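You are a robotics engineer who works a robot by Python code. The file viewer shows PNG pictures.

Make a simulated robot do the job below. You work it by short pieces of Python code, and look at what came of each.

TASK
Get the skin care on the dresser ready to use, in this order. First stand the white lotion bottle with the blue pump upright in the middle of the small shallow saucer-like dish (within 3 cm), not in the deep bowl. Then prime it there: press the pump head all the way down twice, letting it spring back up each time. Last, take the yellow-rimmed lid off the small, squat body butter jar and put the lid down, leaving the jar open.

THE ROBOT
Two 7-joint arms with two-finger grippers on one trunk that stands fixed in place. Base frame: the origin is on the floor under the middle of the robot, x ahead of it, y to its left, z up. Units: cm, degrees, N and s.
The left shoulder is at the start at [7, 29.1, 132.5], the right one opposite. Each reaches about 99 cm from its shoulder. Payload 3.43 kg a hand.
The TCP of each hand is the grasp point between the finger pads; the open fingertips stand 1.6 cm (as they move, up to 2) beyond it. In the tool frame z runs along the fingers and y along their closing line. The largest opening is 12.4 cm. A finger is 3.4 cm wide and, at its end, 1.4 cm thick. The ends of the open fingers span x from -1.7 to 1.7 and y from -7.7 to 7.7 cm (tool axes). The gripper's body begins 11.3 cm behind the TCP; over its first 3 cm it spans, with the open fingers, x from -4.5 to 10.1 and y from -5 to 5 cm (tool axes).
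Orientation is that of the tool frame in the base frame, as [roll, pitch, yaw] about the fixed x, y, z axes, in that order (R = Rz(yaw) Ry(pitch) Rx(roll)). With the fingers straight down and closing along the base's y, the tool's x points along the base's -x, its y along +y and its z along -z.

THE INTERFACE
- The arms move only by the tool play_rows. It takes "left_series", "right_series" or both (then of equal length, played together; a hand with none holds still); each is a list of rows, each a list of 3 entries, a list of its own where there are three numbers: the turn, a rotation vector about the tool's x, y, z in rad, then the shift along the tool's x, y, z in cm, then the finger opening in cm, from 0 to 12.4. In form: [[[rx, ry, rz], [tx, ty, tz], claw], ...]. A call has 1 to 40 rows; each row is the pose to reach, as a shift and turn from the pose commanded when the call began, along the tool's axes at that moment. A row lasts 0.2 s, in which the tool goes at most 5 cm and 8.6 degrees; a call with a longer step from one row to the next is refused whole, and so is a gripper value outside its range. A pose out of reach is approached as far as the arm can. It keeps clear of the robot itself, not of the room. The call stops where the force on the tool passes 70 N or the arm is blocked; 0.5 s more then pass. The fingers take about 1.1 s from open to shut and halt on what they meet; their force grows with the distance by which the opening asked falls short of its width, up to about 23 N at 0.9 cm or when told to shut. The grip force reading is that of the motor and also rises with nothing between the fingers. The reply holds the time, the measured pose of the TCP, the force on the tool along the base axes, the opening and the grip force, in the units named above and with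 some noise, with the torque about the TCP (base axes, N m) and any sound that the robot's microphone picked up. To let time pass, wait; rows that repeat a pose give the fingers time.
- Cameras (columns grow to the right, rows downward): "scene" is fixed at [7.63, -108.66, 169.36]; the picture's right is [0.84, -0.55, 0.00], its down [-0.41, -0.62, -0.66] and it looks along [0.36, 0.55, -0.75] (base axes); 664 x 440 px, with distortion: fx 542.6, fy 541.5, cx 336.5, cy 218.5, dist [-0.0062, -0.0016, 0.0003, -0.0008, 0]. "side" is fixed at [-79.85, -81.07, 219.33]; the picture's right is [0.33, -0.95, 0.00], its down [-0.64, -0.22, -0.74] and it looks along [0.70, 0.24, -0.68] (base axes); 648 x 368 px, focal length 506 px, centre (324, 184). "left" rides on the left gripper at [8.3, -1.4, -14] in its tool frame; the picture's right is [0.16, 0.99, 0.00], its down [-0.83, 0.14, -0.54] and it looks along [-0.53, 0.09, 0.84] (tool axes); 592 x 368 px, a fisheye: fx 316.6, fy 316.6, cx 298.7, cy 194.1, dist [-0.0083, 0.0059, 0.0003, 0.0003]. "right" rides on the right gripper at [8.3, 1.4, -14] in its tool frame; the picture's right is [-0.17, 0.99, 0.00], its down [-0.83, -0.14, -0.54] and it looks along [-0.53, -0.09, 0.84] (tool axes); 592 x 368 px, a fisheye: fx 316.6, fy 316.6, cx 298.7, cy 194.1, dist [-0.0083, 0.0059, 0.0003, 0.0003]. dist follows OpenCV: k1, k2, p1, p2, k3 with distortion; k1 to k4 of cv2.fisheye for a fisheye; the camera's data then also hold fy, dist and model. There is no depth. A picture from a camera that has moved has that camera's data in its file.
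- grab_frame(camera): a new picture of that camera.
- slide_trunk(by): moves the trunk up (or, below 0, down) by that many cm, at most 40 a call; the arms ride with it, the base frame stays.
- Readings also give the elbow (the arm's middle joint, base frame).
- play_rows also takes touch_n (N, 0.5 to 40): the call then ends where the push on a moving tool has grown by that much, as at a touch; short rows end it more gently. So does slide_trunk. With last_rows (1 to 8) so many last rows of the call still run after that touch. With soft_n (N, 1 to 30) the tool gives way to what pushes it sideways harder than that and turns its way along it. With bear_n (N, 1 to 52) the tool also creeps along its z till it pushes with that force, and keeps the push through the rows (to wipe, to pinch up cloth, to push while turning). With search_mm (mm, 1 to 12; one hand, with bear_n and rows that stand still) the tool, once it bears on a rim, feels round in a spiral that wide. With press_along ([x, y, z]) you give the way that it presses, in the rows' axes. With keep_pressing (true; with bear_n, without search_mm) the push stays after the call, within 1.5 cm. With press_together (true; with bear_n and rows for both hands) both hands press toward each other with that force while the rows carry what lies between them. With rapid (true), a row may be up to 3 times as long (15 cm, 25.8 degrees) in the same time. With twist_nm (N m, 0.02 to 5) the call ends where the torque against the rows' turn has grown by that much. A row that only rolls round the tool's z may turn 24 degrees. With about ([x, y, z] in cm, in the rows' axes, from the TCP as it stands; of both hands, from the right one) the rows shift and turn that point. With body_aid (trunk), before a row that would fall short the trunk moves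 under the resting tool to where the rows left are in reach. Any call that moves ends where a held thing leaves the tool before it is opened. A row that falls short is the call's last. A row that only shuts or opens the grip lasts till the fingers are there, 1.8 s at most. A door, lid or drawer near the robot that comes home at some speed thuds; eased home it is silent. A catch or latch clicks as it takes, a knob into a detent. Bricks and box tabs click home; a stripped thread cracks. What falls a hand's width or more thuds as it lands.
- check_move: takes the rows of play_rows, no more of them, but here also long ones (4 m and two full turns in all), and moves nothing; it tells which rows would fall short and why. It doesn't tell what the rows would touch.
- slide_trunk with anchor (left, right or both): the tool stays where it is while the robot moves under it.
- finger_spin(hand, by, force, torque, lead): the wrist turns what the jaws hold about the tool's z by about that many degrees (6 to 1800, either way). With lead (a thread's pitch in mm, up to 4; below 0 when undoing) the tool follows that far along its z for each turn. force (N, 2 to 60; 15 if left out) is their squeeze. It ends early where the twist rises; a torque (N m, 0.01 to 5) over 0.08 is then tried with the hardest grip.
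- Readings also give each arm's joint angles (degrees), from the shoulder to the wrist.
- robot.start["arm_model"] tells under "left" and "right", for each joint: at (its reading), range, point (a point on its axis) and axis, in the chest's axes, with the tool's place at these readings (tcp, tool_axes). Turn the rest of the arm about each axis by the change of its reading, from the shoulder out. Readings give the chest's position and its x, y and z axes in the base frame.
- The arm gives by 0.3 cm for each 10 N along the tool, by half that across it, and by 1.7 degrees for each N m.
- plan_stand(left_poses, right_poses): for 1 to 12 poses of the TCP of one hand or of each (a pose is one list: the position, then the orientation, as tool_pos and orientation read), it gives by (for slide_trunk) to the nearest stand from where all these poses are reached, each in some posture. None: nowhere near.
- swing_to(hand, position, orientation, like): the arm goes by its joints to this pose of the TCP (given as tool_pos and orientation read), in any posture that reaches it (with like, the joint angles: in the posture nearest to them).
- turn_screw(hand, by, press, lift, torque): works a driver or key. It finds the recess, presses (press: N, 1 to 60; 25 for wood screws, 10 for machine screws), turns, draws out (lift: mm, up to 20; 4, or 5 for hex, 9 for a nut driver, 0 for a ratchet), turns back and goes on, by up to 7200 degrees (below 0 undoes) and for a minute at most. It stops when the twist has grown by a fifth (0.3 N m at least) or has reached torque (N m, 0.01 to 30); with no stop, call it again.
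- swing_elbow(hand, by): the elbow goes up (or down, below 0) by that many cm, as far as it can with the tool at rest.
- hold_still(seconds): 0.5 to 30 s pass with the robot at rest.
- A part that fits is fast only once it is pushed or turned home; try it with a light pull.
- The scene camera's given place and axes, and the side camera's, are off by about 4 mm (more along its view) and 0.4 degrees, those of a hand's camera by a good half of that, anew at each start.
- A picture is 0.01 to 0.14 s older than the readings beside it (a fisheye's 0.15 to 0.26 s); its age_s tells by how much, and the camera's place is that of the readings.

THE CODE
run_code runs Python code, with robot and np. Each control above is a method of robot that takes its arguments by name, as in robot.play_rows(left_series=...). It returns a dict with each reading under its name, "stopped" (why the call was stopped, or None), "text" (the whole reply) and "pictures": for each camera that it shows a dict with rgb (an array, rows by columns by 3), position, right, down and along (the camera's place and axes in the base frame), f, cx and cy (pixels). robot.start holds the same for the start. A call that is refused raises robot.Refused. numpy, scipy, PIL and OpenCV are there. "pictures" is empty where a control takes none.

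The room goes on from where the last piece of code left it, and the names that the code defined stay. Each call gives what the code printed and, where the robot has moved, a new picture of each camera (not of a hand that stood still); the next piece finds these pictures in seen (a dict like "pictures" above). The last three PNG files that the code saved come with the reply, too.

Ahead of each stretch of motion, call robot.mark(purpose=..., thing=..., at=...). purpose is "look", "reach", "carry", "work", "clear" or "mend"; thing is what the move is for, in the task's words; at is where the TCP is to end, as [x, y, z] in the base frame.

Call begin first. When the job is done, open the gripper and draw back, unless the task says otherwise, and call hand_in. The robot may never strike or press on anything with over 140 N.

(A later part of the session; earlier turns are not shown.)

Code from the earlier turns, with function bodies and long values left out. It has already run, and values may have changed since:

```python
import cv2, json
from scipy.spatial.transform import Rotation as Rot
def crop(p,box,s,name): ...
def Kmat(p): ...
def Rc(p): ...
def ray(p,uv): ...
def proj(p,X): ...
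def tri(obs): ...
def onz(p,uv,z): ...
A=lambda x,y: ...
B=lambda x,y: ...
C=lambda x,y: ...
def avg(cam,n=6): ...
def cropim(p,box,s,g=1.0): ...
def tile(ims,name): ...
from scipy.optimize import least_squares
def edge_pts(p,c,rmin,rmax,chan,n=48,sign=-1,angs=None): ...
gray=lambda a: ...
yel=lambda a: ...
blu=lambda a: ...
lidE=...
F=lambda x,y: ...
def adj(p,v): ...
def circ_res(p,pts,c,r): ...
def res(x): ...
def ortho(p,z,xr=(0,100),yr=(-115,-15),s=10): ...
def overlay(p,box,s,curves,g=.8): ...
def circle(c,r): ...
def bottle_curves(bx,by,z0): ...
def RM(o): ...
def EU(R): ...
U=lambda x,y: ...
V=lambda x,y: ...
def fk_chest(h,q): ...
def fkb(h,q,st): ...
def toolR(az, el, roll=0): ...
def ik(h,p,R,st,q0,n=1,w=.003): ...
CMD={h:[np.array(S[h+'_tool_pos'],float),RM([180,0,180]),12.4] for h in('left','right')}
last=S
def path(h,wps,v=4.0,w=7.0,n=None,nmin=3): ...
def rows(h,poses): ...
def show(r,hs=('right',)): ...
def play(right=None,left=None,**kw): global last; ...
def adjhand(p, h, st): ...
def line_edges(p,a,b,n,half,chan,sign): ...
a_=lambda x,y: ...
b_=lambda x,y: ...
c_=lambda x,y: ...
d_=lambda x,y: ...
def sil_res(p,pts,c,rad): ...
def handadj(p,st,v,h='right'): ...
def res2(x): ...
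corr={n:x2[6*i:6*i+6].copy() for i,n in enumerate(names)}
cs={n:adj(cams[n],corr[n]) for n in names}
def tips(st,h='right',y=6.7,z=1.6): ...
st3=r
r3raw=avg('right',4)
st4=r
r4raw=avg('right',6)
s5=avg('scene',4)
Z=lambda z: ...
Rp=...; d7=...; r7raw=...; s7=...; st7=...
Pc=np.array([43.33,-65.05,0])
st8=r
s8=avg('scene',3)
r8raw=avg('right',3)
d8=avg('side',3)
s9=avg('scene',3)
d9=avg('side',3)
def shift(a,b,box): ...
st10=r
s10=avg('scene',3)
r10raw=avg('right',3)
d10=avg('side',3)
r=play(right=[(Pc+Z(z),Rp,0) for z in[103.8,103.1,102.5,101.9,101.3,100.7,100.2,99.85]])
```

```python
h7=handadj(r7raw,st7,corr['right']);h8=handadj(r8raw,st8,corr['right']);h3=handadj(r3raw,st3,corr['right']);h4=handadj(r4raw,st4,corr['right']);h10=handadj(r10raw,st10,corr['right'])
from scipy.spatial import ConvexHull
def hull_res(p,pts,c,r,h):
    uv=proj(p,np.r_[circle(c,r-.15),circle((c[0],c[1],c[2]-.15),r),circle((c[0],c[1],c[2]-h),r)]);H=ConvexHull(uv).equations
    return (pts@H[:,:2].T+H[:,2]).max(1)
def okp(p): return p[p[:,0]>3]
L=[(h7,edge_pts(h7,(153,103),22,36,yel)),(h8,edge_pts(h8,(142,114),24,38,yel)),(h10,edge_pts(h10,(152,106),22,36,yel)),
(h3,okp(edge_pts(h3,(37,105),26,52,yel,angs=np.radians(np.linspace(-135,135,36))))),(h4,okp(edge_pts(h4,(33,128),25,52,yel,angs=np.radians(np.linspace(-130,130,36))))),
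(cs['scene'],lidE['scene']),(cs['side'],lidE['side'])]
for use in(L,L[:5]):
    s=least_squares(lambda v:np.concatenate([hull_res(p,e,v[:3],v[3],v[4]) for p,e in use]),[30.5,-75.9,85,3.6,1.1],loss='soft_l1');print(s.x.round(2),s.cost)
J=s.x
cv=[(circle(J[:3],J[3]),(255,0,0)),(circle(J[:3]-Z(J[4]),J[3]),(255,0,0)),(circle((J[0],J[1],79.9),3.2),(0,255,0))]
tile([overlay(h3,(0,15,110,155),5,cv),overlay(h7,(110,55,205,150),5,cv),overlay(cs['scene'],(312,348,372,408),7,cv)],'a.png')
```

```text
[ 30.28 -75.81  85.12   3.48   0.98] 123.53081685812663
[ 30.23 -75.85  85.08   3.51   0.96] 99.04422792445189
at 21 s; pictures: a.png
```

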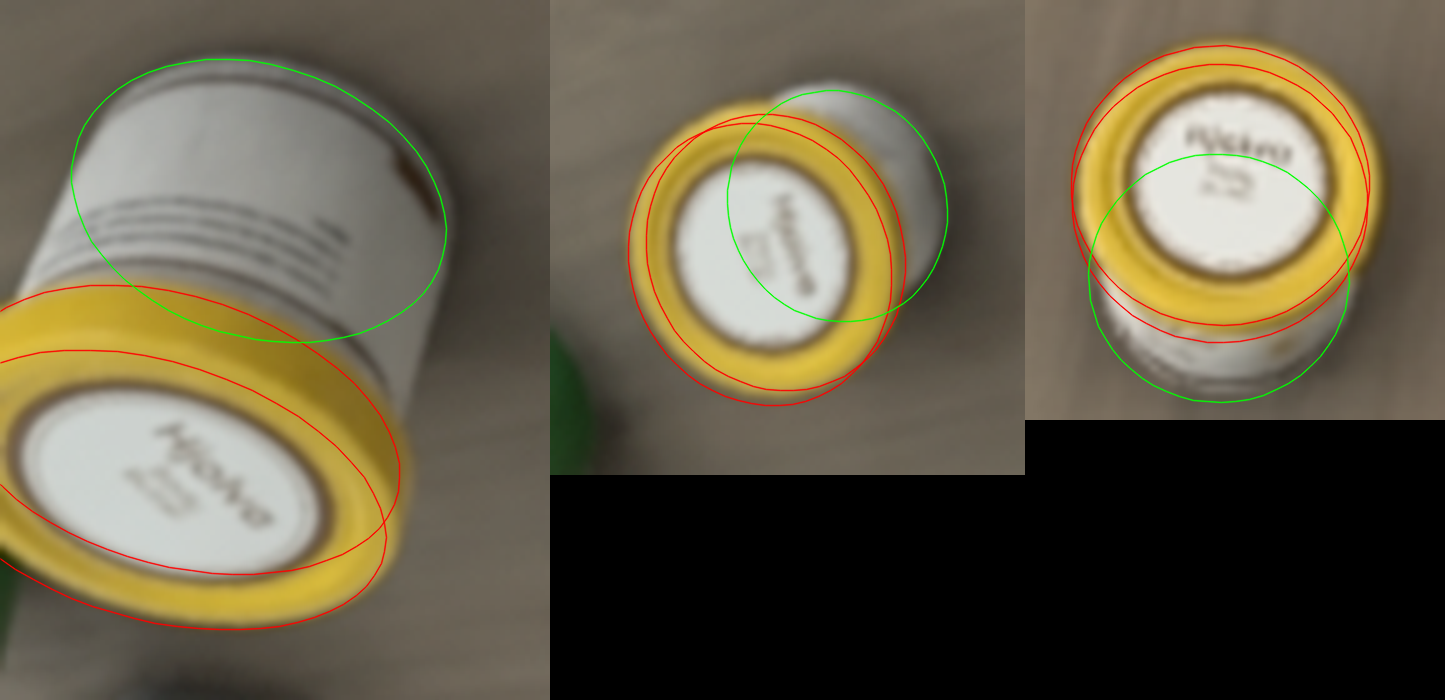

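```python
s11=avg('scene',3)
sh=shift(s9,s11,(350,175,396,215));sh2=shift(s9,s11,(355,252,388,275));print('vs first stop, px: gripper',sh,'collar',sh2)
assert abs(sh[1]-sh2[1])<.35
Jc=np.array([30.25,-75.78,0]);u=(Jc-Pc)/np.linalg.norm(Jc-Pc);Rj=toolR(-50,90,180)
robot.mark(purpose='work',thing='pump head',at=list(Pc+Z(103.8)))
r=play(right=[(Pc+Z(z),Rp,0) for z in[100.5,101.4,102.5,103.8]])
robot.mark(purpose='reach',thing='yellow-rimmed lid',at=list(Jc+Z(85.4)))
pa=path('right',[(Pc+5*u+Z(105),toolR(-46,90,180),3),(Pc+13*u+Z(101),toolR(-49,90,180),8.5),(Jc+Z(90.5),Rj,9.6)],v=3.5)
r=play(right=pa);st12=r
r12raw=avg('right',4);s12=avg('scene',4);d12=avg('side',4);h12=handadj(r12raw,r,corr['right'])
cv=[(circle(J[:3],J[3]),(255,0,0)),(circle(J[:3]-Z(J[4]),J[3]),(255,0,0)),(circle((J[0],J[1],79.9),3.2),(0,255,0))]
overlay(h12,(150,0,450,260),4,cv).save('a.png')
tile([cropim(s5,(335,205,405,335),6,.7),cropim(s12,(335,205,405,335),6,.7)],'b.png')
```

```text
vs first stop, px: gripper [0.31 0.09] collar [ 0.26 -0.08]
t 22.2 stopped: None chest [4.99, -0.1, 133.32]
  right [43.44, -65.05, 103.81] [180.0, 0.0, 135.0] F [0.3, 0.2, 0.9] T [0.04, 0.01, -0.01] open 0.02 grip 22.2 q [-0.1, 127.4, -10.9, 100.3, -44.3, 26.2, 161.6] elb [19.84, -60.11, 151.96]
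   right joints allow a turn about the tool's z of [20.0, -350.0]
t 24.5 stopped: None chest [5.03, -0.1, 133.28]
  right [30.3, -75.69, 90.59] [179.9, 0.1, 130.2] F [-1.1, 0.3, -0.7] T [0.02, -0.04, -0.04] open 9.59 grip 0.0 q [11.3, 109.7, -37.0, 92.7, -37.6, 16.9, 146.5] elb [12.15, -65.81, 142.47]
   right joints allow a turn about the tool's z of [30.0, -360.0]
at 25 s; pictures: scene, right, side, a.png, b.png
```

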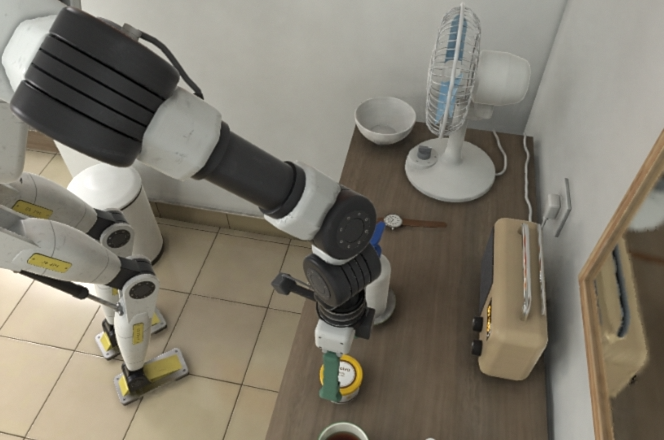

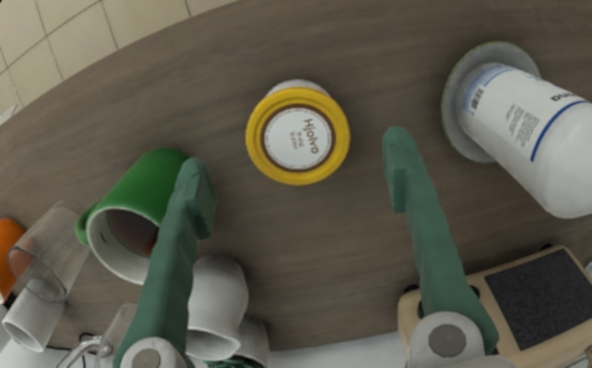

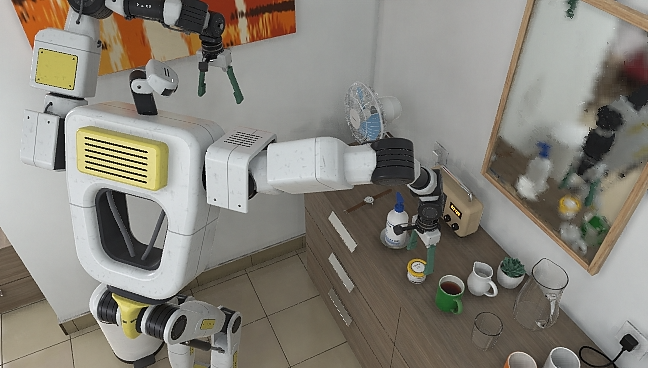

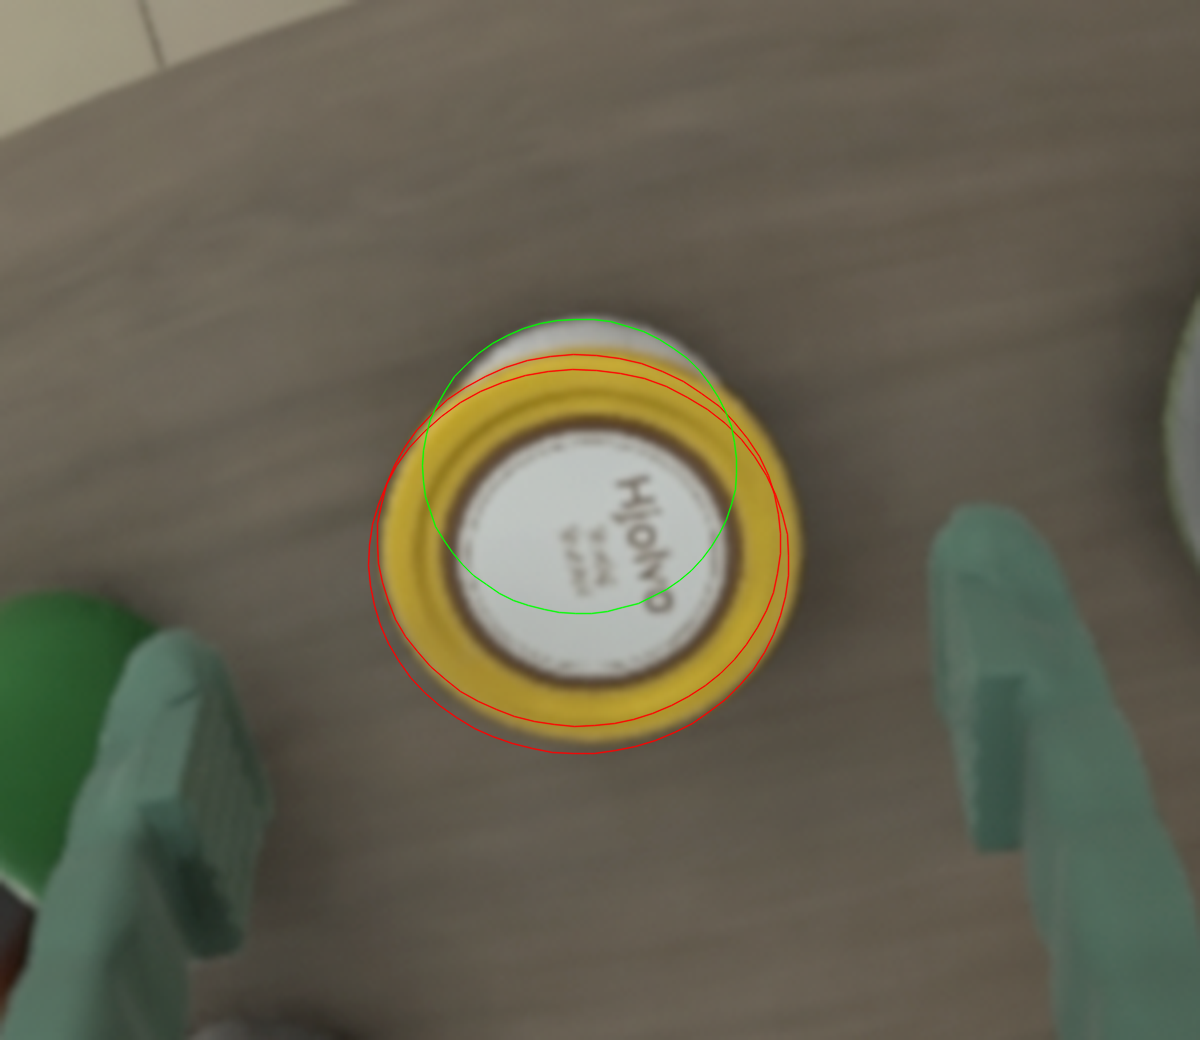

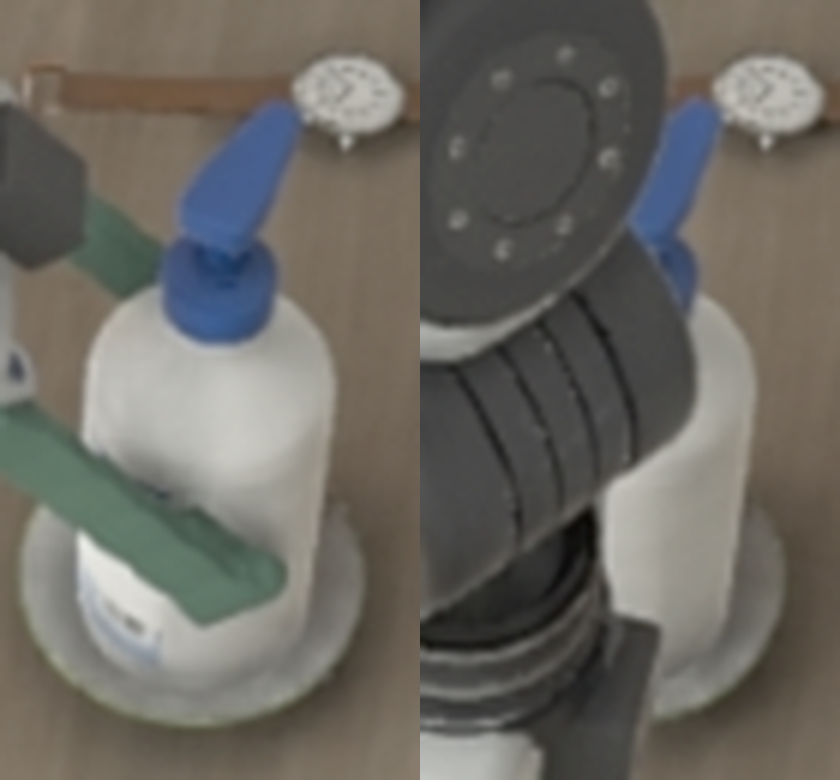

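```python
e=edge_pts(h12,(297.5,136),44,58,yel)
s=least_squares(lambda v:hull_res(h12,e,np.r_[v[:2],85.1],v[2],1.0),[30.3,-75.7,3.5],loss='soft_l1');print(s.x)
Jc=np.r_[s.x[:2],0]-np.array([.06,.06,0])
robot.mark(purpose='reach',thing='yellow-rimmed lid',at=list(Jc+Z(85.3)))
pa=path('right',[(Jc+Z(85.3),Rj,9.0)],v=2)
r=play(right=pa+[(Jc+Z(85.3),Rj,6.0)]);st13=r
r13raw=avg('right',3);s13=avg('scene',3);d13=avg('side',3)
tile([cropim(r13raw,(200,90,400,270),3,.7),cropim(s13,(305,345,375,420),7,.7),cropim(d13,(395,240,445,295),9,.7)],'a.png')
```

```text
[ 30.34552856 -75.6074594    3.4681309 ]
t 26.7 stopped: None chest [5.13, -0.1, 133.14]
  right [30.34, -75.49, 85.34] [179.9, 0.1, 130.2] F [-0.3, 0.9, -0.1] T [0.01, -0.01, -0.01] open 6.91 grip 19.2 q [3.6, 102.3, -28.2, 88.1, -39.9, 12.9, 143.2] elb [12.06, -67.24, 137.69]
   right joints allow a turn about the tool's z of [30.0, -360.0]
at 27 s; pictures: scene, right, side, a.png
```

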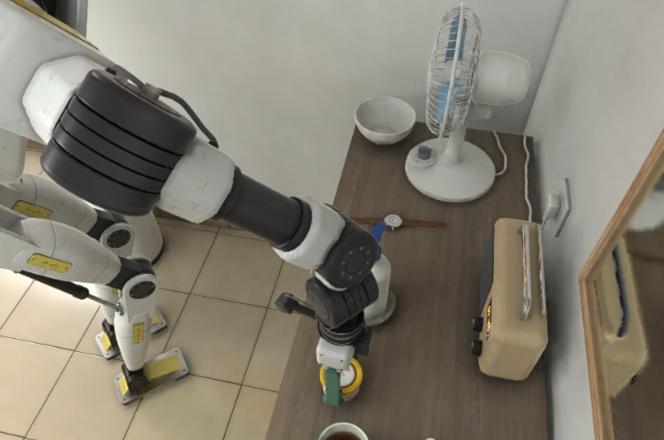

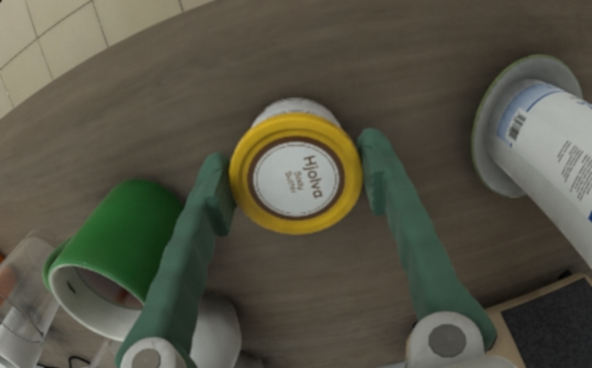

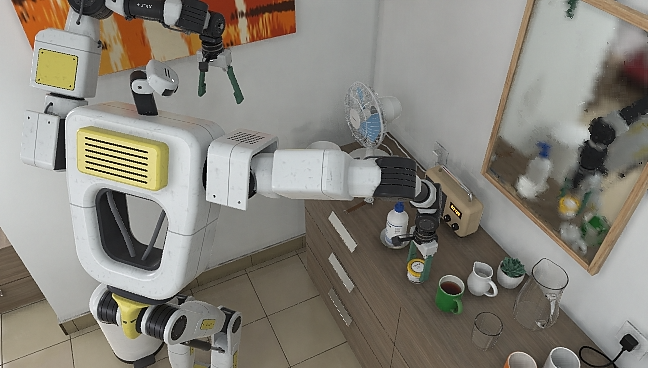

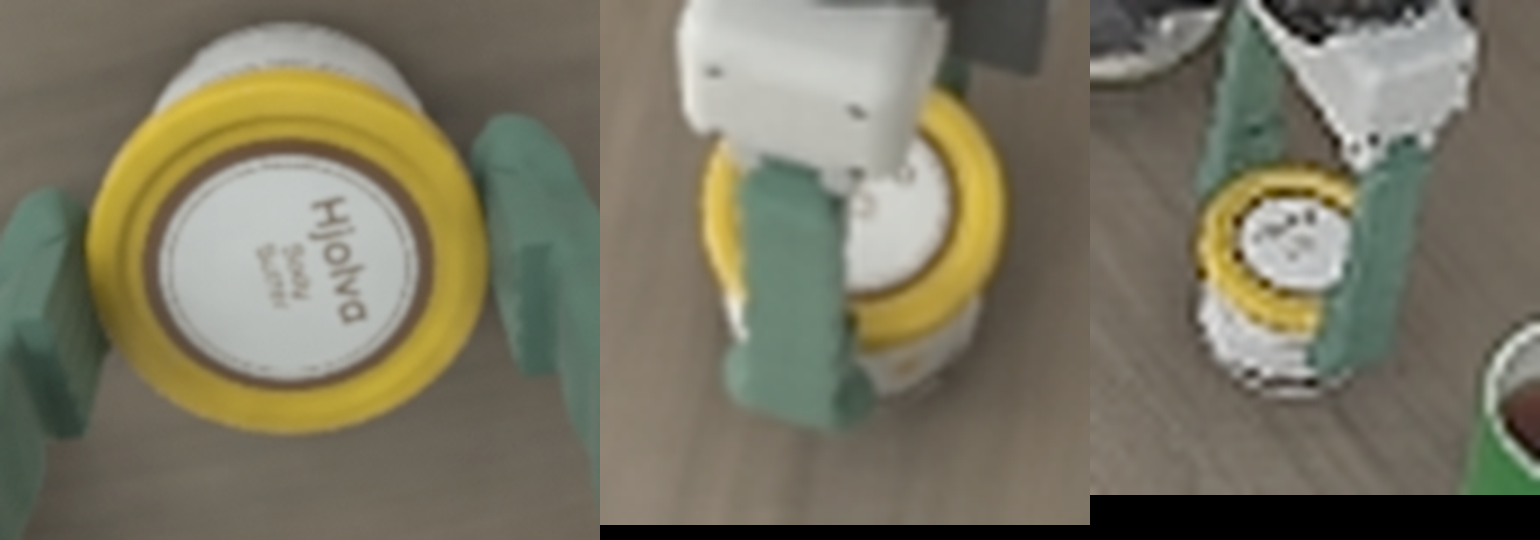

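```python
robot.mark(purpose='work',thing='yellow-rimmed lid',at=list(Jc+Z(86.8)))
r=play(right=[(Jc+Z(85.3+dz),Rj,6.0) for dz in[.15,.4,.7,1.1,1.5]]);st14=r
print([l for l in r['text'].split('\n') if 'sound' in l or 'heard' in l])
r14raw=avg('right',3);s14=avg('scene',3);d14=avg('side',3)
tile([cropim(r14raw,(200,90,400,270),3,.7),cropim(s14,(305,345,375,420),7,.7),cropim(d14,(395,240,445,295),9,.7)],'a.png')
```

```text
t 28.1 stopped: None chest [5.13, -0.09, 133.14]
  right [30.3, -75.63, 86.86] [179.9, 0.1, 130.2] F [-0.5, 0.2, -2.3] T [-0.05, 0.05, 0.02] open 6.91 grip 19.3 q [6.2, 104.7, -31.5, 89.7, -38.8, 14.1, 144.6] elb [12.32, -66.74, 139.24]
   right joints allow a turn about the tool's z of [30.0, -360.0]
[]
at 28 s; pictures: scene, right, side, a.png
```

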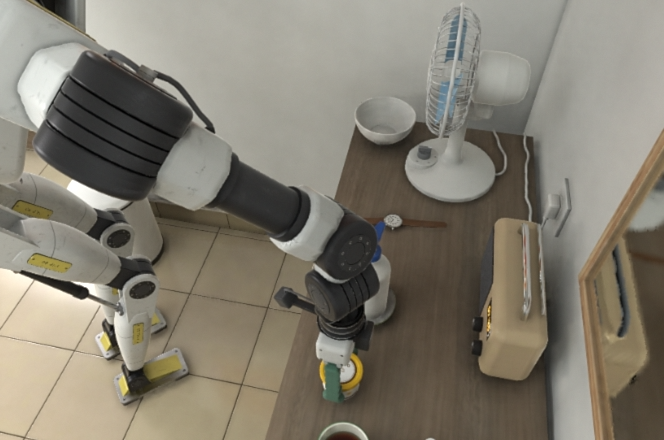

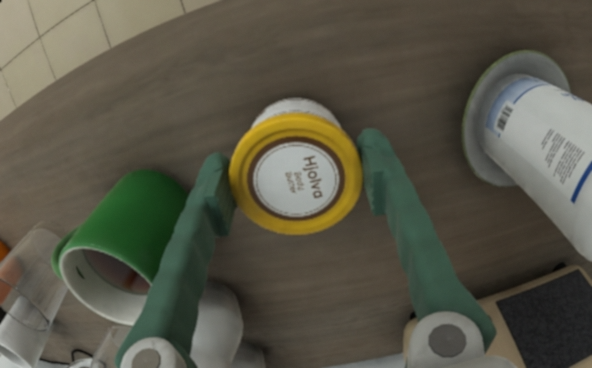

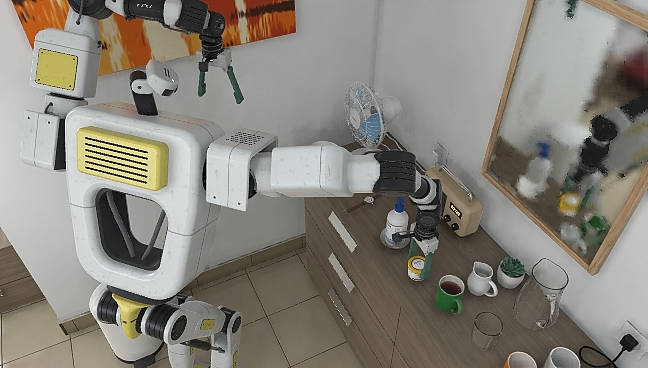

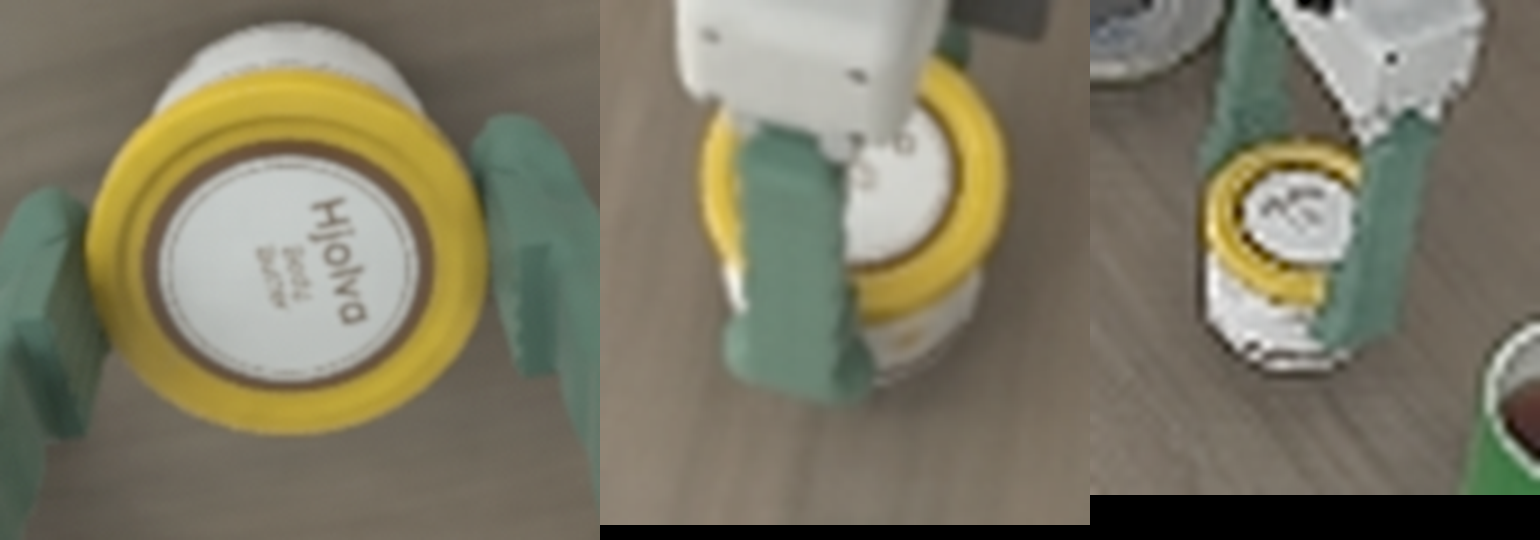

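```python
sC=cs['scene'];dC=cs['side']
print('skirting floor line',[onz(sC,uv,0) for uv in[(165,219),(230,229),(300,240)]],[onz(dC,uv,0) for uv in[(230,273),(300,249)]],[onz(cs['left'],uv,0) for uv in[(240,157),(330,92),(400,50)]])
print('dresser front',[onz(sC,uv,79.8) for uv in[(355,126),(325,225),(300,320),(268,430)]],'end',[onz(sC,uv,79.8) for uv in[(420,122),(532,136)]])
print('bowl rim',[onz(sC,uv,87) for uv in[(354.5,116),(415.5,116),(385,133)]])
print('fan top',tri([(sC,(462.5,3)),(dC,(361,84))]),'fan hub',tri([(cs['left'],(80.5,242)),(cs['right'],(376,313))]))
for pos in[(62,-38,82),(47.5,-52,82)]:
  for el in(5,15):
    az=np.degrees(np.arctan2(pos[1]-29,pos[0]-7))
    print(pos,el,round(az),robot.plan_stand(left_poses=[list(pos)+EU(toolR(az,el,0))],right_poses=[[pos[0],pos[1],85.3]+EU(toolR(30,90,180))])['text'])
ql=last['left_joint angles']
for pos,az in[((62,-38,108),-50),((48,-50,112),-63),((42,-42,100),-65),((40,-42,100),-80),((36,-46,100),-70)]:
  for ro in(0,180):
    o=ik('left',np.array(pos),toolR(az,0,ro),last,ql,5)
    print(pos,az,ro,[(round(k[1],2),k[2].round().tolist(),fkb('left',k[2],last)[2][3].round().tolist()) for k in o[:1]])
```

```text
skirting floor line [array([29.71, 53.62,  0.  ]), array([49.89, 34.08,  0.  ]), array([70.87, 13.59, -0.  ])] [array([62.61, 22.05, -0.  ]), array([90.64, -7.5 ,  0.  ])] [array([108.4 , -22.07,   0.  ]), array([68.17, 16.23,  0.  ]), array([41.44, 43.9 ,  0.  ])]
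dresser front [array([ 72.33, -19.18,  79.8 ]), array([ 47.84, -43.43,  79.8 ]), array([ 31.3, -60.8,  79.8]), array([ 16.47, -75.68,  79.8 ])] end [array([ 87.47, -27.  ,  79.8 ]), array([107.88, -46.82,  79.8 ])]
bowl rim [array([ 69.18, -23.2 ,  87.  ]), array([ 81.59, -31.2 ,  87.  ]), array([ 71.59, -32.32,  87.  ])]
fan top (array([ 81.17, -39.84, 119.05]), [0.4, 0.4]) fan hub (array([ 75.83, -39.2 , 106.45]), [0.11, 0.11])
(62, -38, 82) 5 -51 by: -40.0
(62, -38, 82) 15 -51 by: -30.0
(47.5, -52, 82) 5 -63 by: None
(47.5, -52, 82) 15 -63 by: None
(62, -38, 108) -50 0 [(np.float64(0.0), [72.0, -19.0, -78.0, 61.0, 19.0, -16.0, -141.0], [33.0, 14.0, 109.0])]
(62, -38, 108) -50 180 [(np.float64(0.01), [61.0, -23.0, -60.0, 62.0, 10.0, -12.0, 19.0], [28.0, 11.0, 105.0])]
(48, -50, 112) -63 0 [(np.float64(3.65), [81.0, -23.0, -92.0, 68.0, 16.0, -22.0, -127.0], [35.0, 11.0, 113.0])]
(48, -50, 112) -63 180 [(np.float64(3.65), [80.0, -23.0, -92.0, 68.0, 16.0, -22.0, 53.0], [35.0, 11.0, 113.0])]
(42, -42, 100) -65 0 [(np.float64(0.0), [57.0, -16.0, -88.0, 72.0, 20.0, -11.0, -150.0], [26.0, 15.0, 102.0])]
(42, -42, 100) -65 180 [(np.float64(0.0), [35.0, -23.0, -58.0, 72.0, -5.0, -7.0, -3.0], [15.0, 11.0, 99.0])]
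(40, -42, 100) -80 0 [(np.float64(0.0), [63.0, -13.0, -86.0, 72.0, 4.0, -1.0, -143.0], [30.0, 17.0, 103.0])]
(40, -42, 100) -80 180 [(np.float64(0.0), [39.0, -23.0, -48.0, 70.0, -28.0, -7.0, -1.0], [17.0, 12.0, 99.0])]
(36, -46, 100) -70 0 [(np.float64(0.0), [55.0, -21.0, -91.0, 68.0, 18.0, -9.0, -151.0], [24.0, 12.0, 102.0])]
(36, -46, 100) -70 180 [(np.float64(0.01), [41.0, -23.0, -73.0, 69.0, 4.0, -6.0, 8.0], [17.0, 11.0, 100.0])]
at 28 s; pictures: scene, side
```

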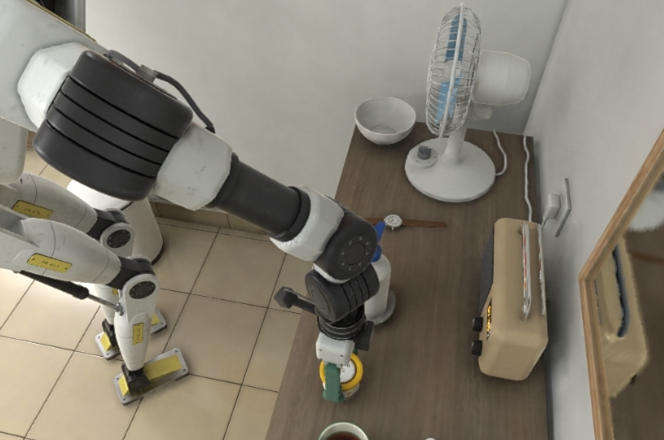

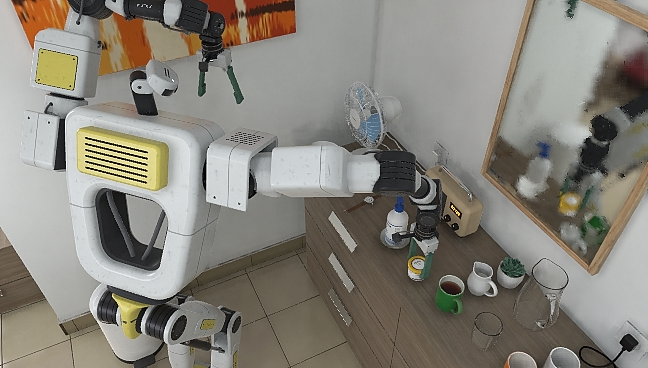

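```python
qr=last['right_joint angles']
for pos in[(55,-42,102),(55,-42,97),(53,-43,102),(57,-39,98),(50,-40,100)]:
  for az in(-65,-75,-85):
    k=ik('left',np.array(pos),toolR(az,0,0),last,[75,-12,-85,65,10,-5,-145],1)[0]
    k2=ik('right',np.array(pos)+[0,0,4],toolR(az+90,90,180),last,qr,1)[0]
    print(pos,az,round(k[1],2),k[2].round(),fkb('left',k[2],last)[2][3].round(),'|',round(k2[1],2),k2[2].round())
M=np.array([54.5,-41.5,100.]);RL=toolR(-78,0,0);RR=toolR(12,90,180)
preL=M-11*RL[:,2]
pr=path('right',[(Jc+[0,1.2,93],toolR(-48,90,180),6.0),((33,-61,102),toolR(-28,90,180),6.0),((42.5,-49.5,104),toolR(-6,90,180),6.0),(M+Z(4),RR,6.0)],v=3.0)
pl_=path('left',[(preL,RL,10.5)],n=len(pr));print(len(pr))
print(robot.check_move(right_series=rows('right',pr+[pr[-1]]),left_series=rows('left',pl_+[(M,RL,10)]))['text'])
q=np.array(ql)
for p,R,o in pl_:
    k=ik('left',p,R,last,q,1,w=.02)[0];q=k[2];print(p.round(),round(k[1],2),q.round(),fkb('left',q,last)[2][3].round())
```

```text
(55, -42, 102) -65 0.0 [  69.  -20.  -81.   54.   11.   -1. -139.] [ 32.  13. 107.] | 0.0 [-18. 147.  19. 104. -42.  28. 123.]
(55, -42, 102) -75 0.0 [  74.  -19.  -81.   49.    2.   11. -134.] [ 34.  13. 109.] | 0.0 [-18. 147.  19. 104. -42.  28. 133.]
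(55, -42, 102) -85 0.0 [  79.  -22.  -82.   38.   -4.   26. -131.] [ 35.  11. 112.] | 0.0 [-18. 147.  19. 104. -42.  28. 143.]
(55, -42, 97) -65 0.08 [  68.  -23.  -86.   43.   15.    7. -136.] [ 30.  11. 107.] | 0.0 [-24. 147.  18. 103. -39.  23. 124.]
(55, -42, 97) -75 0.2 [  72.  -23.  -85.   38.    6.   18. -133.] [ 32.  11. 109.] | 0.0 [-24. 147.  18. 103. -39.  23. 134.]
(55, -42, 97) -85 1.38 [  77.  -23.  -88.   33.    1.   29. -129.] [ 34.  11. 111.] | 0.0 [-24. 147.  18. 103. -39.  23. 144.]
(53, -43, 102) -65 0.0 [  68.  -21.  -82.   56.   12.   -3. -140.] [ 31.  12. 107.] | 0.0 [-15. 147.  14. 108. -39.  27. 124.]
(53, -43, 102) -75 0.0 [  73.  -20.  -82.   51.    3.    8. -135.] [ 33.  13. 109.] | 0.0 [-15. 147.  14. 108. -39.  27. 134.]
(53, -43, 102) -85 0.0 [  78.  -22.  -83.   41.   -4.   23. -132.] [ 35.  12. 112.] | 0.0 [-15. 147.  14. 108. -39.  27. 144.]
(57, -39, 98) -65 0.0 [  68.  -18.  -81.   50.   11.    6. -138.] [ 32.  14. 106.] | 0.0 [-28. 147.  27. 100. -46.  24. 124.]
(57, -39, 98) -75 0.0 [  73.  -18.  -81.   44.    3.   18. -135.] [ 34.  14. 109.] | 0.0 [-28. 147.  27. 100. -46.  24. 134.]
(57, -39, 98) -85 0.01 [  78.  -23.  -84.   29.   -3.   35. -131.] [ 34.  11. 112.] | 0.0 [-28. 147.  27. 100. -46.  24. 144.]
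(50, -40, 100) -65 0.0 [  64.  -15.  -85.   65.   15.   -6. -142.] [ 30.  16. 104.] | 0.0 [-15. 147.  15. 115. -38.  21. 130.]
(50, -40, 100) -75 0.0 [  69.  -13.  -84.   62.    6.    4. -137.] [ 33.  17. 106.] | 0.0 [-15. 147.  15. 115. -38.  21. 140.]
(50, -40, 100) -85 0.0 [  74.  -14.  -85.   55.   -2.   17. -133.] [ 35.  16. 109.] | 0.0 [-15. 147.  15. 115. -38.  21. 150.]
20
left hand would fall short: row 21 (row 21: the arm would meet the robot's body; short by 1.2 cm and 0.0 degrees; the last pose is in reach with the trunk moved by -5.0 cm; with body_aid the robot looks for a place from which the rows are in reach)
[ 43.  -3. 129.] 0.0 [ 169.   -1. -107.   94.  -65.   53. -170.] [ 30.  25. 163.]
[ 44.  -4. 128.] 0.01 [ 165.    0. -106.   93.  -64.   52. -166.] [ 32.  26. 161.]
[ 44.  -5. 127.] 0.01 [ 160.    2. -104.   93.  -62.   49. -160.] [ 35.  27. 159.]
[ 45.  -7. 125.] 0.01 [ 155.    4. -102.   93.  -59.   47. -155.] [ 37.  28. 156.]
[ 45.  -8. 123.] 0.01 [ 149.    5. -100.   93.  -57.   43. -150.] [ 39.  29. 153.]
[ 46. -10. 122.] 0.01 [ 144.    7.  -98.   93.  -54.   40. -145.] [ 41.  31. 150.]
[ 46. -12. 120.] 0.01 [ 139.    9.  -97.   93.  -50.   36. -141.] [ 42.  32. 147.]
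[ 47. -13. 118.] 0.01 [ 133.   10.  -95.   94.  -47.   32. -138.] [ 44.  32. 144.]
[ 47. -15. 117.] 0.01 [ 128.   11.  -94.   94.  -43.   28. -135.] [ 44.  33. 140.]
[ 48. -16. 115.] 0.01 [ 122.   12.  -93.   94.  -40.   24. -132.] [ 45.  34. 137.]
[ 48. -18. 113.] 0.01 [ 117.   12.  -92.   94.  -35.   20. -131.] [ 45.  34. 133.]
[ 49. -20. 112.] 0.01 [ 111.   12.  -92.   93.  -31.   17. -129.] [ 45.  34. 130.]
[ 49. -21. 110.] 0.01 [ 106.   12.  -91.   93.  -27.   13. -129.] [ 45.  34. 126.]
[ 50. -23. 108.] 0.01 [ 100.   12.  -90.   91.  -22.   10. -129.] [ 44.  34. 122.]
[ 50. -24. 107.] 0.01 [  95.   11.  -90.   89.  -17.    8. -129.] [ 43.  33. 119.]
[ 51. -26. 105.] 0.01 [  89.    9.  -89.   87.  -11.    7. -130.] [ 42.  32. 115.]
[ 51. -28. 103.] 0.01 [  83.    7.  -88.   84.   -6.    6. -130.] [ 40.  30. 112.]
[ 52. -29. 102.] 0.01 [  78.    4.  -87.   79.   -1.    6. -131.] [ 38.  28. 109.]
[ 52. -30. 100.] 0.01 [  74.    2.  -86.   76.    3.    7. -131.] [ 36.  27. 107.]
[ 52. -31. 100.] 0.0 [  73.    1.  -86.   75.    4.    7. -132.] [ 36.  26. 107.]
at 28 s; pictures: scene, side
```

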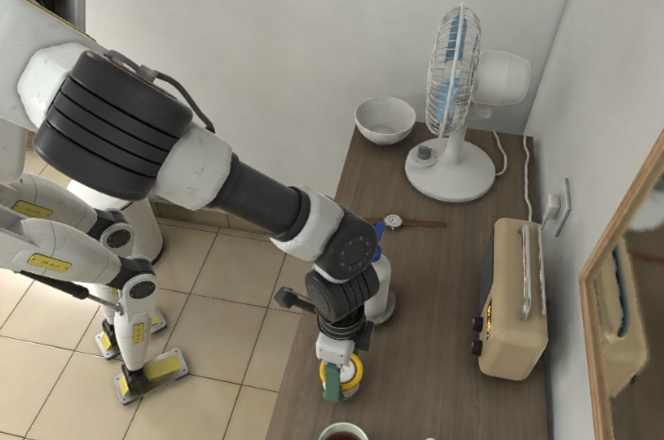

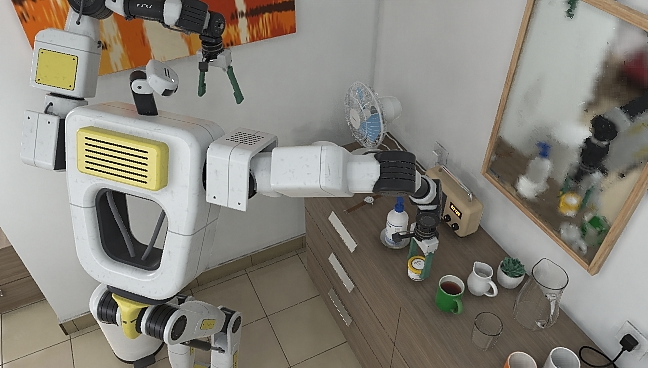

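```python
M=np.array([53.5,-41.,105.]);RL=toolR(-75,0,0);RR=toolR(15,90,180)
kf=ik('left',M,RL,last,[80,-12,-85,60,5,5,-140],1)[0];print(kf[1],kf[2].round())
q0=np.array(ql,float);q1=kf[2]
pr=path('right',[(Jc+[.3,1.2,95],toolR(-48,90,180),6.0),((35,-63,108),toolR(-28,90,180),6.0),((44,-51,113.5),toolR(-5,90,180),6.0),(M+Z(9.5),RR,6.0)],v=3.0)
N=len(pr);pl_=[]
e0=CMD['left'][0]-fkb('left',q0,last)[0];e1=M-fkb('left',q1,last)[0]
k=np.arange(N)+.5;vel=np.minimum(1,np.minimum(k,N-k)/2.5);tt=np.cumsum(vel)/vel.sum()
for t in tt:
    q=q0+(q1-q0)*t;f=1-(1-t)**2.2
    q[1]=q0[1]+(q1[1]-q0[1])*f;q[3]=q0[3]+(q1[3]-q0[3])*f
    p,R,pts=fkb('left',q,last);R=Rot.from_matrix(R).as_matrix();p=p+e0*(1-t)+e1*t
    pl_.append((p,R,12.4-2.4*t))
    Sx,E,W=pts[1],pts[3],pts[5];a=(W-Sx)/np.linalg.norm(W-Sx);c=Sx+a*((E-Sx)@a);rad=np.linalg.norm(E-c);n=np.array([1,1,0])/2**.5
    worst=c@n+rad*np.linalg.norm(n-a*(n@a))
    print(p.round(),q.round(),E.round(),'wall gap',round(84/2**.5-E@n,1),'worst',round(84/2**.5-worst,1),'right',pr[len(pl_)-1][0].round())
pl_[-1]=(M,RL,10.)
print(robot.check_move(right_series=rows('right',pr+[(M+Z(4),RR,6)]),left_series=rows('left',pl_+[(M,RL,10)]))['text'])
```

```text
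0.00016545251846268765 [  75.  -15.  -82.   61.    2.    3. -132.]
[ 43.  -3. 129.] [ 169.   -2. -107.   93.  -65.   53. -171.] [ 30.  25. 163.] wall gap 20.4 worst 9.0 right [ 30. -76.  88.]
[ 44.  -6. 128.] [ 166.   -3. -106.   91.  -63.   51. -170.] [ 32.  24. 161.] wall gap 19.8 worst 9.4 right [ 30. -75.  90.]
[ 45. -10. 127.] [ 161.   -4. -105.   87.  -59.   48. -167.] [ 34.  23. 159.] wall gap 18.8 worst 10.1 right [ 30. -75.  93.]
[ 46. -14. 125.] [ 156.   -5. -103.   84.  -55.   46. -165.] [ 36.  22. 156.] wall gap 18.0 worst 10.8 right [ 31. -74.  95.]
[ 46. -17. 124.] [ 151.   -7. -102.   81.  -52.   43. -163.] [ 38.  21. 154.] wall gap 17.3 worst 11.5 right [ 31. -73.  98.]
[ 46. -21. 122.] [ 146.   -8. -101.   78.  -48.   40. -161.] [ 40.  21. 151.] wall gap 16.7 worst 12.2 right [ 32. -72. 100.]
[ 47. -24. 121.] [ 140.   -9.  -99.   75.  -44.   38. -159.] [ 41.  20. 148.] wall gap 16.3 worst 12.9 right [ 32. -70. 103.]
[ 47. -27. 120.] [ 135.  -10.  -98.   73.  -41.   35. -157.] [ 42.  19. 145.] wall gap 16.0 worst 13.6 right [ 33. -67. 105.]
[ 47. -30. 119.] [ 130.  -11.  -97.   71.  -37.   32. -155.] [ 43.  19. 142.] wall gap 15.9 worst 14.3 right [ 34. -65. 107.]
[ 47. -33. 118.] [ 125.  -12.  -95.   69.  -33.   30. -153.] [ 43.  18. 138.] wall gap 15.9 worst 14.9 right [ 35. -63. 108.]
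[ 48. -35. 117.] [ 120.  -12.  -94.   67.  -30.   27. -151.] [ 44.  18. 135.] wall gap 16.0 worst 15.5 right [ 36. -61. 110.]
[ 48. -37. 116.] [ 115.  -13.  -93.   66.  -26.   24. -149.] [ 44.  17. 132.] wall gap 16.3 worst 16.1 right [ 38. -58. 111.]
[ 49. -39. 115.] [ 110.  -14.  -91.   64.  -22.   21. -147.] [ 43.  17. 129.] wall gap 16.7 worst 16.7 right [ 40. -56. 112.]
[ 49. -40. 115.] [ 105.  -14.  -90.   63.  -19.   19. -144.] [ 43.  17. 126.] wall gap 17.3 worst 17.3 right [ 42. -54. 113.]
[ 50. -41. 113.] [ 100.  -14.  -89.   62.  -15.   16. -142.] [ 42.  16. 123.] wall gap 18.0 worst 17.9 right [ 44. -52. 113.]
[ 51. -42. 112.] [  95.  -15.  -87.   62.  -11.   13. -140.] [ 41.  16. 120.] wall gap 18.9 worst 18.4 right [ 45. -49. 114.]
[ 51. -42. 111.] [  90.  -15.  -86.   61.   -8.   11. -138.] [ 40.  16. 117.] wall gap 19.9 worst 19.0 right [ 47. -47. 114.]
[ 52. -42. 109.] [  84.  -15.  -84.   61.   -4.    8. -136.] [ 38.  16. 114.] wall gap 21.0 worst 19.5 right [ 49. -45. 114.]
[ 53. -42. 107.] [  79.  -15.  -83.   61.   -1.    5. -134.] [ 37.  16. 111.] wall gap 22.2 worst 20.0 right [ 52. -43. 114.]
[ 53. -41. 105.] [  76.  -15.  -82.   61.    2.    4. -133.] [ 36.  16. 110.] wall gap 23.0 worst 20.3 right [ 53. -41. 114.]
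[ 54. -41. 105.] [  75.  -15.  -82.   61.    2.    3. -132.] [ 35.  16. 109.] wall gap 23.3 worst 20.4 right [ 54. -41. 114.]
every row is in reach
at 28 s; pictures: scene, side
```

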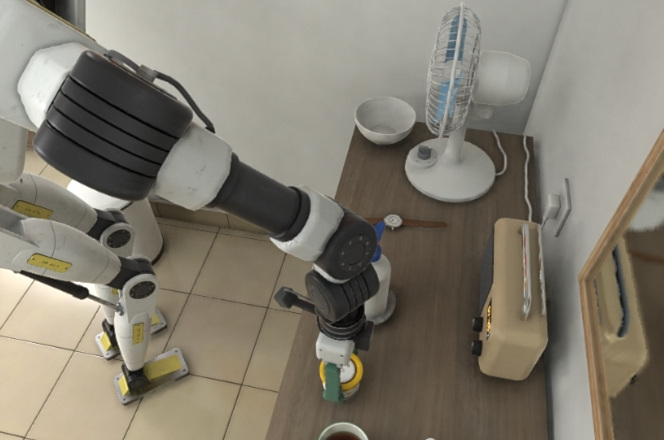

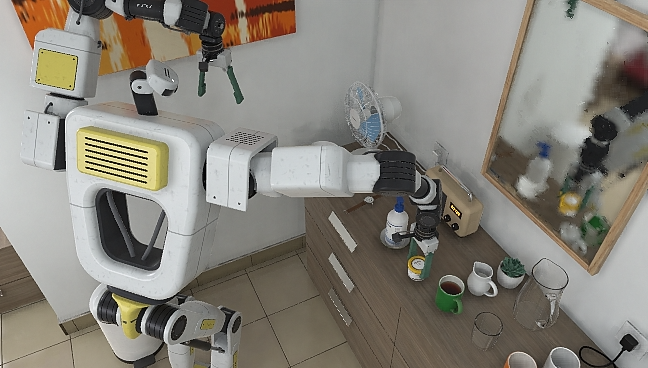

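```python
pr=path('right',[(Jc+[.3,1.2,95],toolR(-48,90,180),6.0),((35,-63,108),toolR(-28,90,180),6.0),((44,-51,113.5),toolR(-5,90,180),6.0),(M+Z(9.5),RR,6.0)],n=30)
N=19;pl_=[]
k=np.arange(N)+.5;vel=np.minimum(1,np.minimum(k,N-k)/2.2);tt=np.cumsum(vel)/vel.sum()
for t in tt:
    q=q0+(q1-q0)*t;f=1-max(0,1-t)**2.2
    q[1]=q0[1]+(q1[1]-q0[1])*f;q[3]=q0[3]+(q1[3]-q0[3])*f
    p,R,pts=fkb('left',q,last);pl_.append((p+e0*(1-t)+e1*t,Rot.from_matrix(R).as_matrix(),12.4-2.4*t))
pl_[-1]=(M,RL,10.);pl_+=[pl_[-1]]*(30-N)
dmin=[round(np.linalg.norm(a[0]-b[0]),1) for a,b in zip(pl_[:N],pr[:N])];print(dmin)
print(max(np.degrees(Rot.from_matrix(a[1].T@b[1]).magnitude()) for a,b in zip(pl_,pl_[1:])))
ck=robot.check_move(right_series=rows('right',pr),left_series=rows('left',pl_))['text'];print(ck)
assert min(dmin)>17 and 'every row' in ck
robot.mark(purpose='carry',thing='body butter jar',at=list(M+Z(4)))
r=play(right=pr,left=pl_);st15=r
l15raw=avg('left',4);r15raw=avg('right',3);s15=avg('scene',3)
l15=handadj(l15raw,r,corr['left'],'left');c=np.array(r['right_tool_pos'])
cv=[(circle(c-Z(.25),3.5),(255,0,0)),(circle(c-Z(1.25),3.5),(255,0,0)),(circle(c-Z(5.5),3.2),(0,255,0))]
overlay(l15,(0,0,592,368),2,cv).save('a.png')
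```

```text
[np.float64(84.7), np.float64(80.8), np.float64(75.0), np.float64(69.3), np.float64(64.0), np.float64(58.9), np.float64(53.8), np.float64(48.9), np.float64(44.3), np.float64(39.9), np.float64(35.9), np.float64(32.4), np.float64(29.4), np.float64(27.1), np.float64(25.2), np.float64(23.9), np.float64(23.1), np.float64(22.3), np.float64(21.1)]
9.827466687273812
every row is in reach
Traceback (most recent call last):
  File "code26", line 15, in <module>
    r=play(right=pr,left=pl_);st15=r
  File "code7", line 31, in play
    r=robot.play_rows(**a,**kw);last=r
Refused: row 12 steps farther than a row can; nothing moved
at 28 s; pictures: scene, side
```

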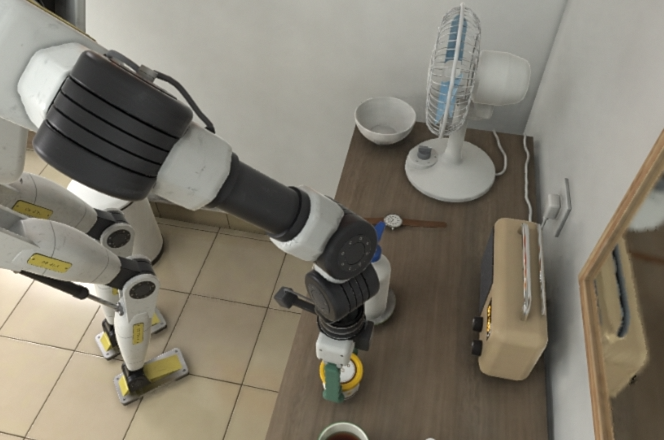

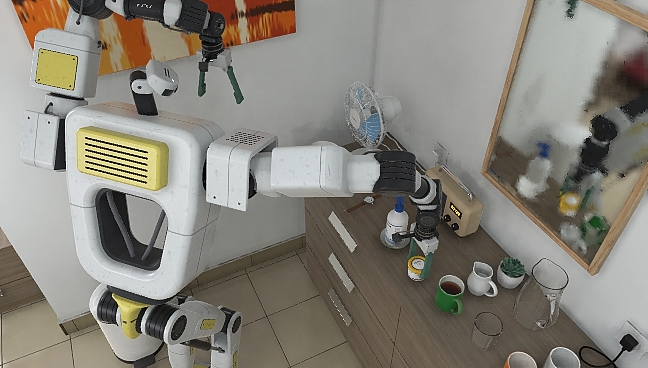

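```python
def lpose(t):
    q=q0+(q1-q0)*t;f=1-max(0,1-t)**2.2
    q[1]=q0[1]+(q1[1]-q0[1])*f;q[3]=q0[3]+(q1[3]-q0[3])*f
    p,R,pts=fkb('left',q,last);return (p+e0*(1-t)+e1*t,Rot.from_matrix(R).as_matrix(),12.4-2.4*t)
ts=np.linspace(0,1,101);dense=[lpose(t) for t in ts]
cost=np.r_[0,np.cumsum([max(np.linalg.norm(a[0]-b[0])/4.6,np.degrees(Rot.from_matrix(a[1].T@b[1]).magnitude())/8) for a,b in zip(dense,dense[1:])])]
N=int(np.ceil(cost[-1]+2.3));NT=N+11
k=np.arange(N)+.5;vel=np.minimum(1,np.minimum(k,N-k)/2.2);tt=np.interp(np.cumsum(vel)/vel.sum()*cost[-1],cost,ts)
pl_=[lpose(t) for t in tt];pl_[-1]=(M,RL,10.);pl_+=[pl_[-1]]*(NT-N)
pr=path('right',[(Jc+[.3,1.2,95],toolR(-48,90,180),6.0),((35,-63,108),toolR(-28,90,180),6.0),((44,-51,113.5),toolR(-5,90,180),6.0),(M+Z(9.5),RR,6.0)],n=NT)
dmin=min(np.linalg.norm(a[0]-b[0]) for a,b in zip(pl_[:N],pr[:N]));print(N,dmin)
ck=robot.check_move(right_series=rows('right',pr),left_series=rows('left',pl_))['text'];print(ck)
assert dmin>17 and 'every row' in ck
robot.mark(purpose='carry',thing='body butter jar',at=list(M+Z(4)))
r=play(right=pr,left=pl_);st15=r
l15raw=avg('left',4);r15raw=avg('right',3);s15=avg('scene',3)
l15=handadj(l15raw,r,corr['left'],'left');c=np.array(r['right_tool_pos'])
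cv=[(circle(c-Z(.25),3.5),(255,0,0)),(circle(c-Z(1.25),3.5),(255,0,0)),(circle(c-Z(5.5),3.2),(0,255,0))]
overlay(l15,(0,0,592,368),2,cv).save('a.png')
```

```text
21 19.97371945854916
every row is in reach
t 36.0 stopped: None chest [5.12, -0.07, 133.17]
  right [53.6, -40.94, 114.63] [179.9, -0.1, -165.1] F [0.3, -0.6, -1.8] T [0.02, 0.01, -0.02] open 6.91 grip 19.0 q [-13.6, 139.7, 34.5, 104.3, -64.4, 31.4, 127.6] elb [28.41, -52.77, 154.43]
  left [53.62, -40.89, 104.78] [169.7, -89.8, -64.6] F [-0.4, 0.3, -0.4] T [-0.01, 0.03, -0.02] open 10.07 grip 0.1 q [78.5, -15.0, -88.0, 59.9, 6.9, 2.9, -126.2] elb [36.06, 15.82, 110.63]
   left joints allow a turn about the tool's z of [70.0, 0.0]
   right joints allow a turn about the tool's z of [50.0, -300.0]
at 36 s; pictures: scene, right, left, side, a.png
```

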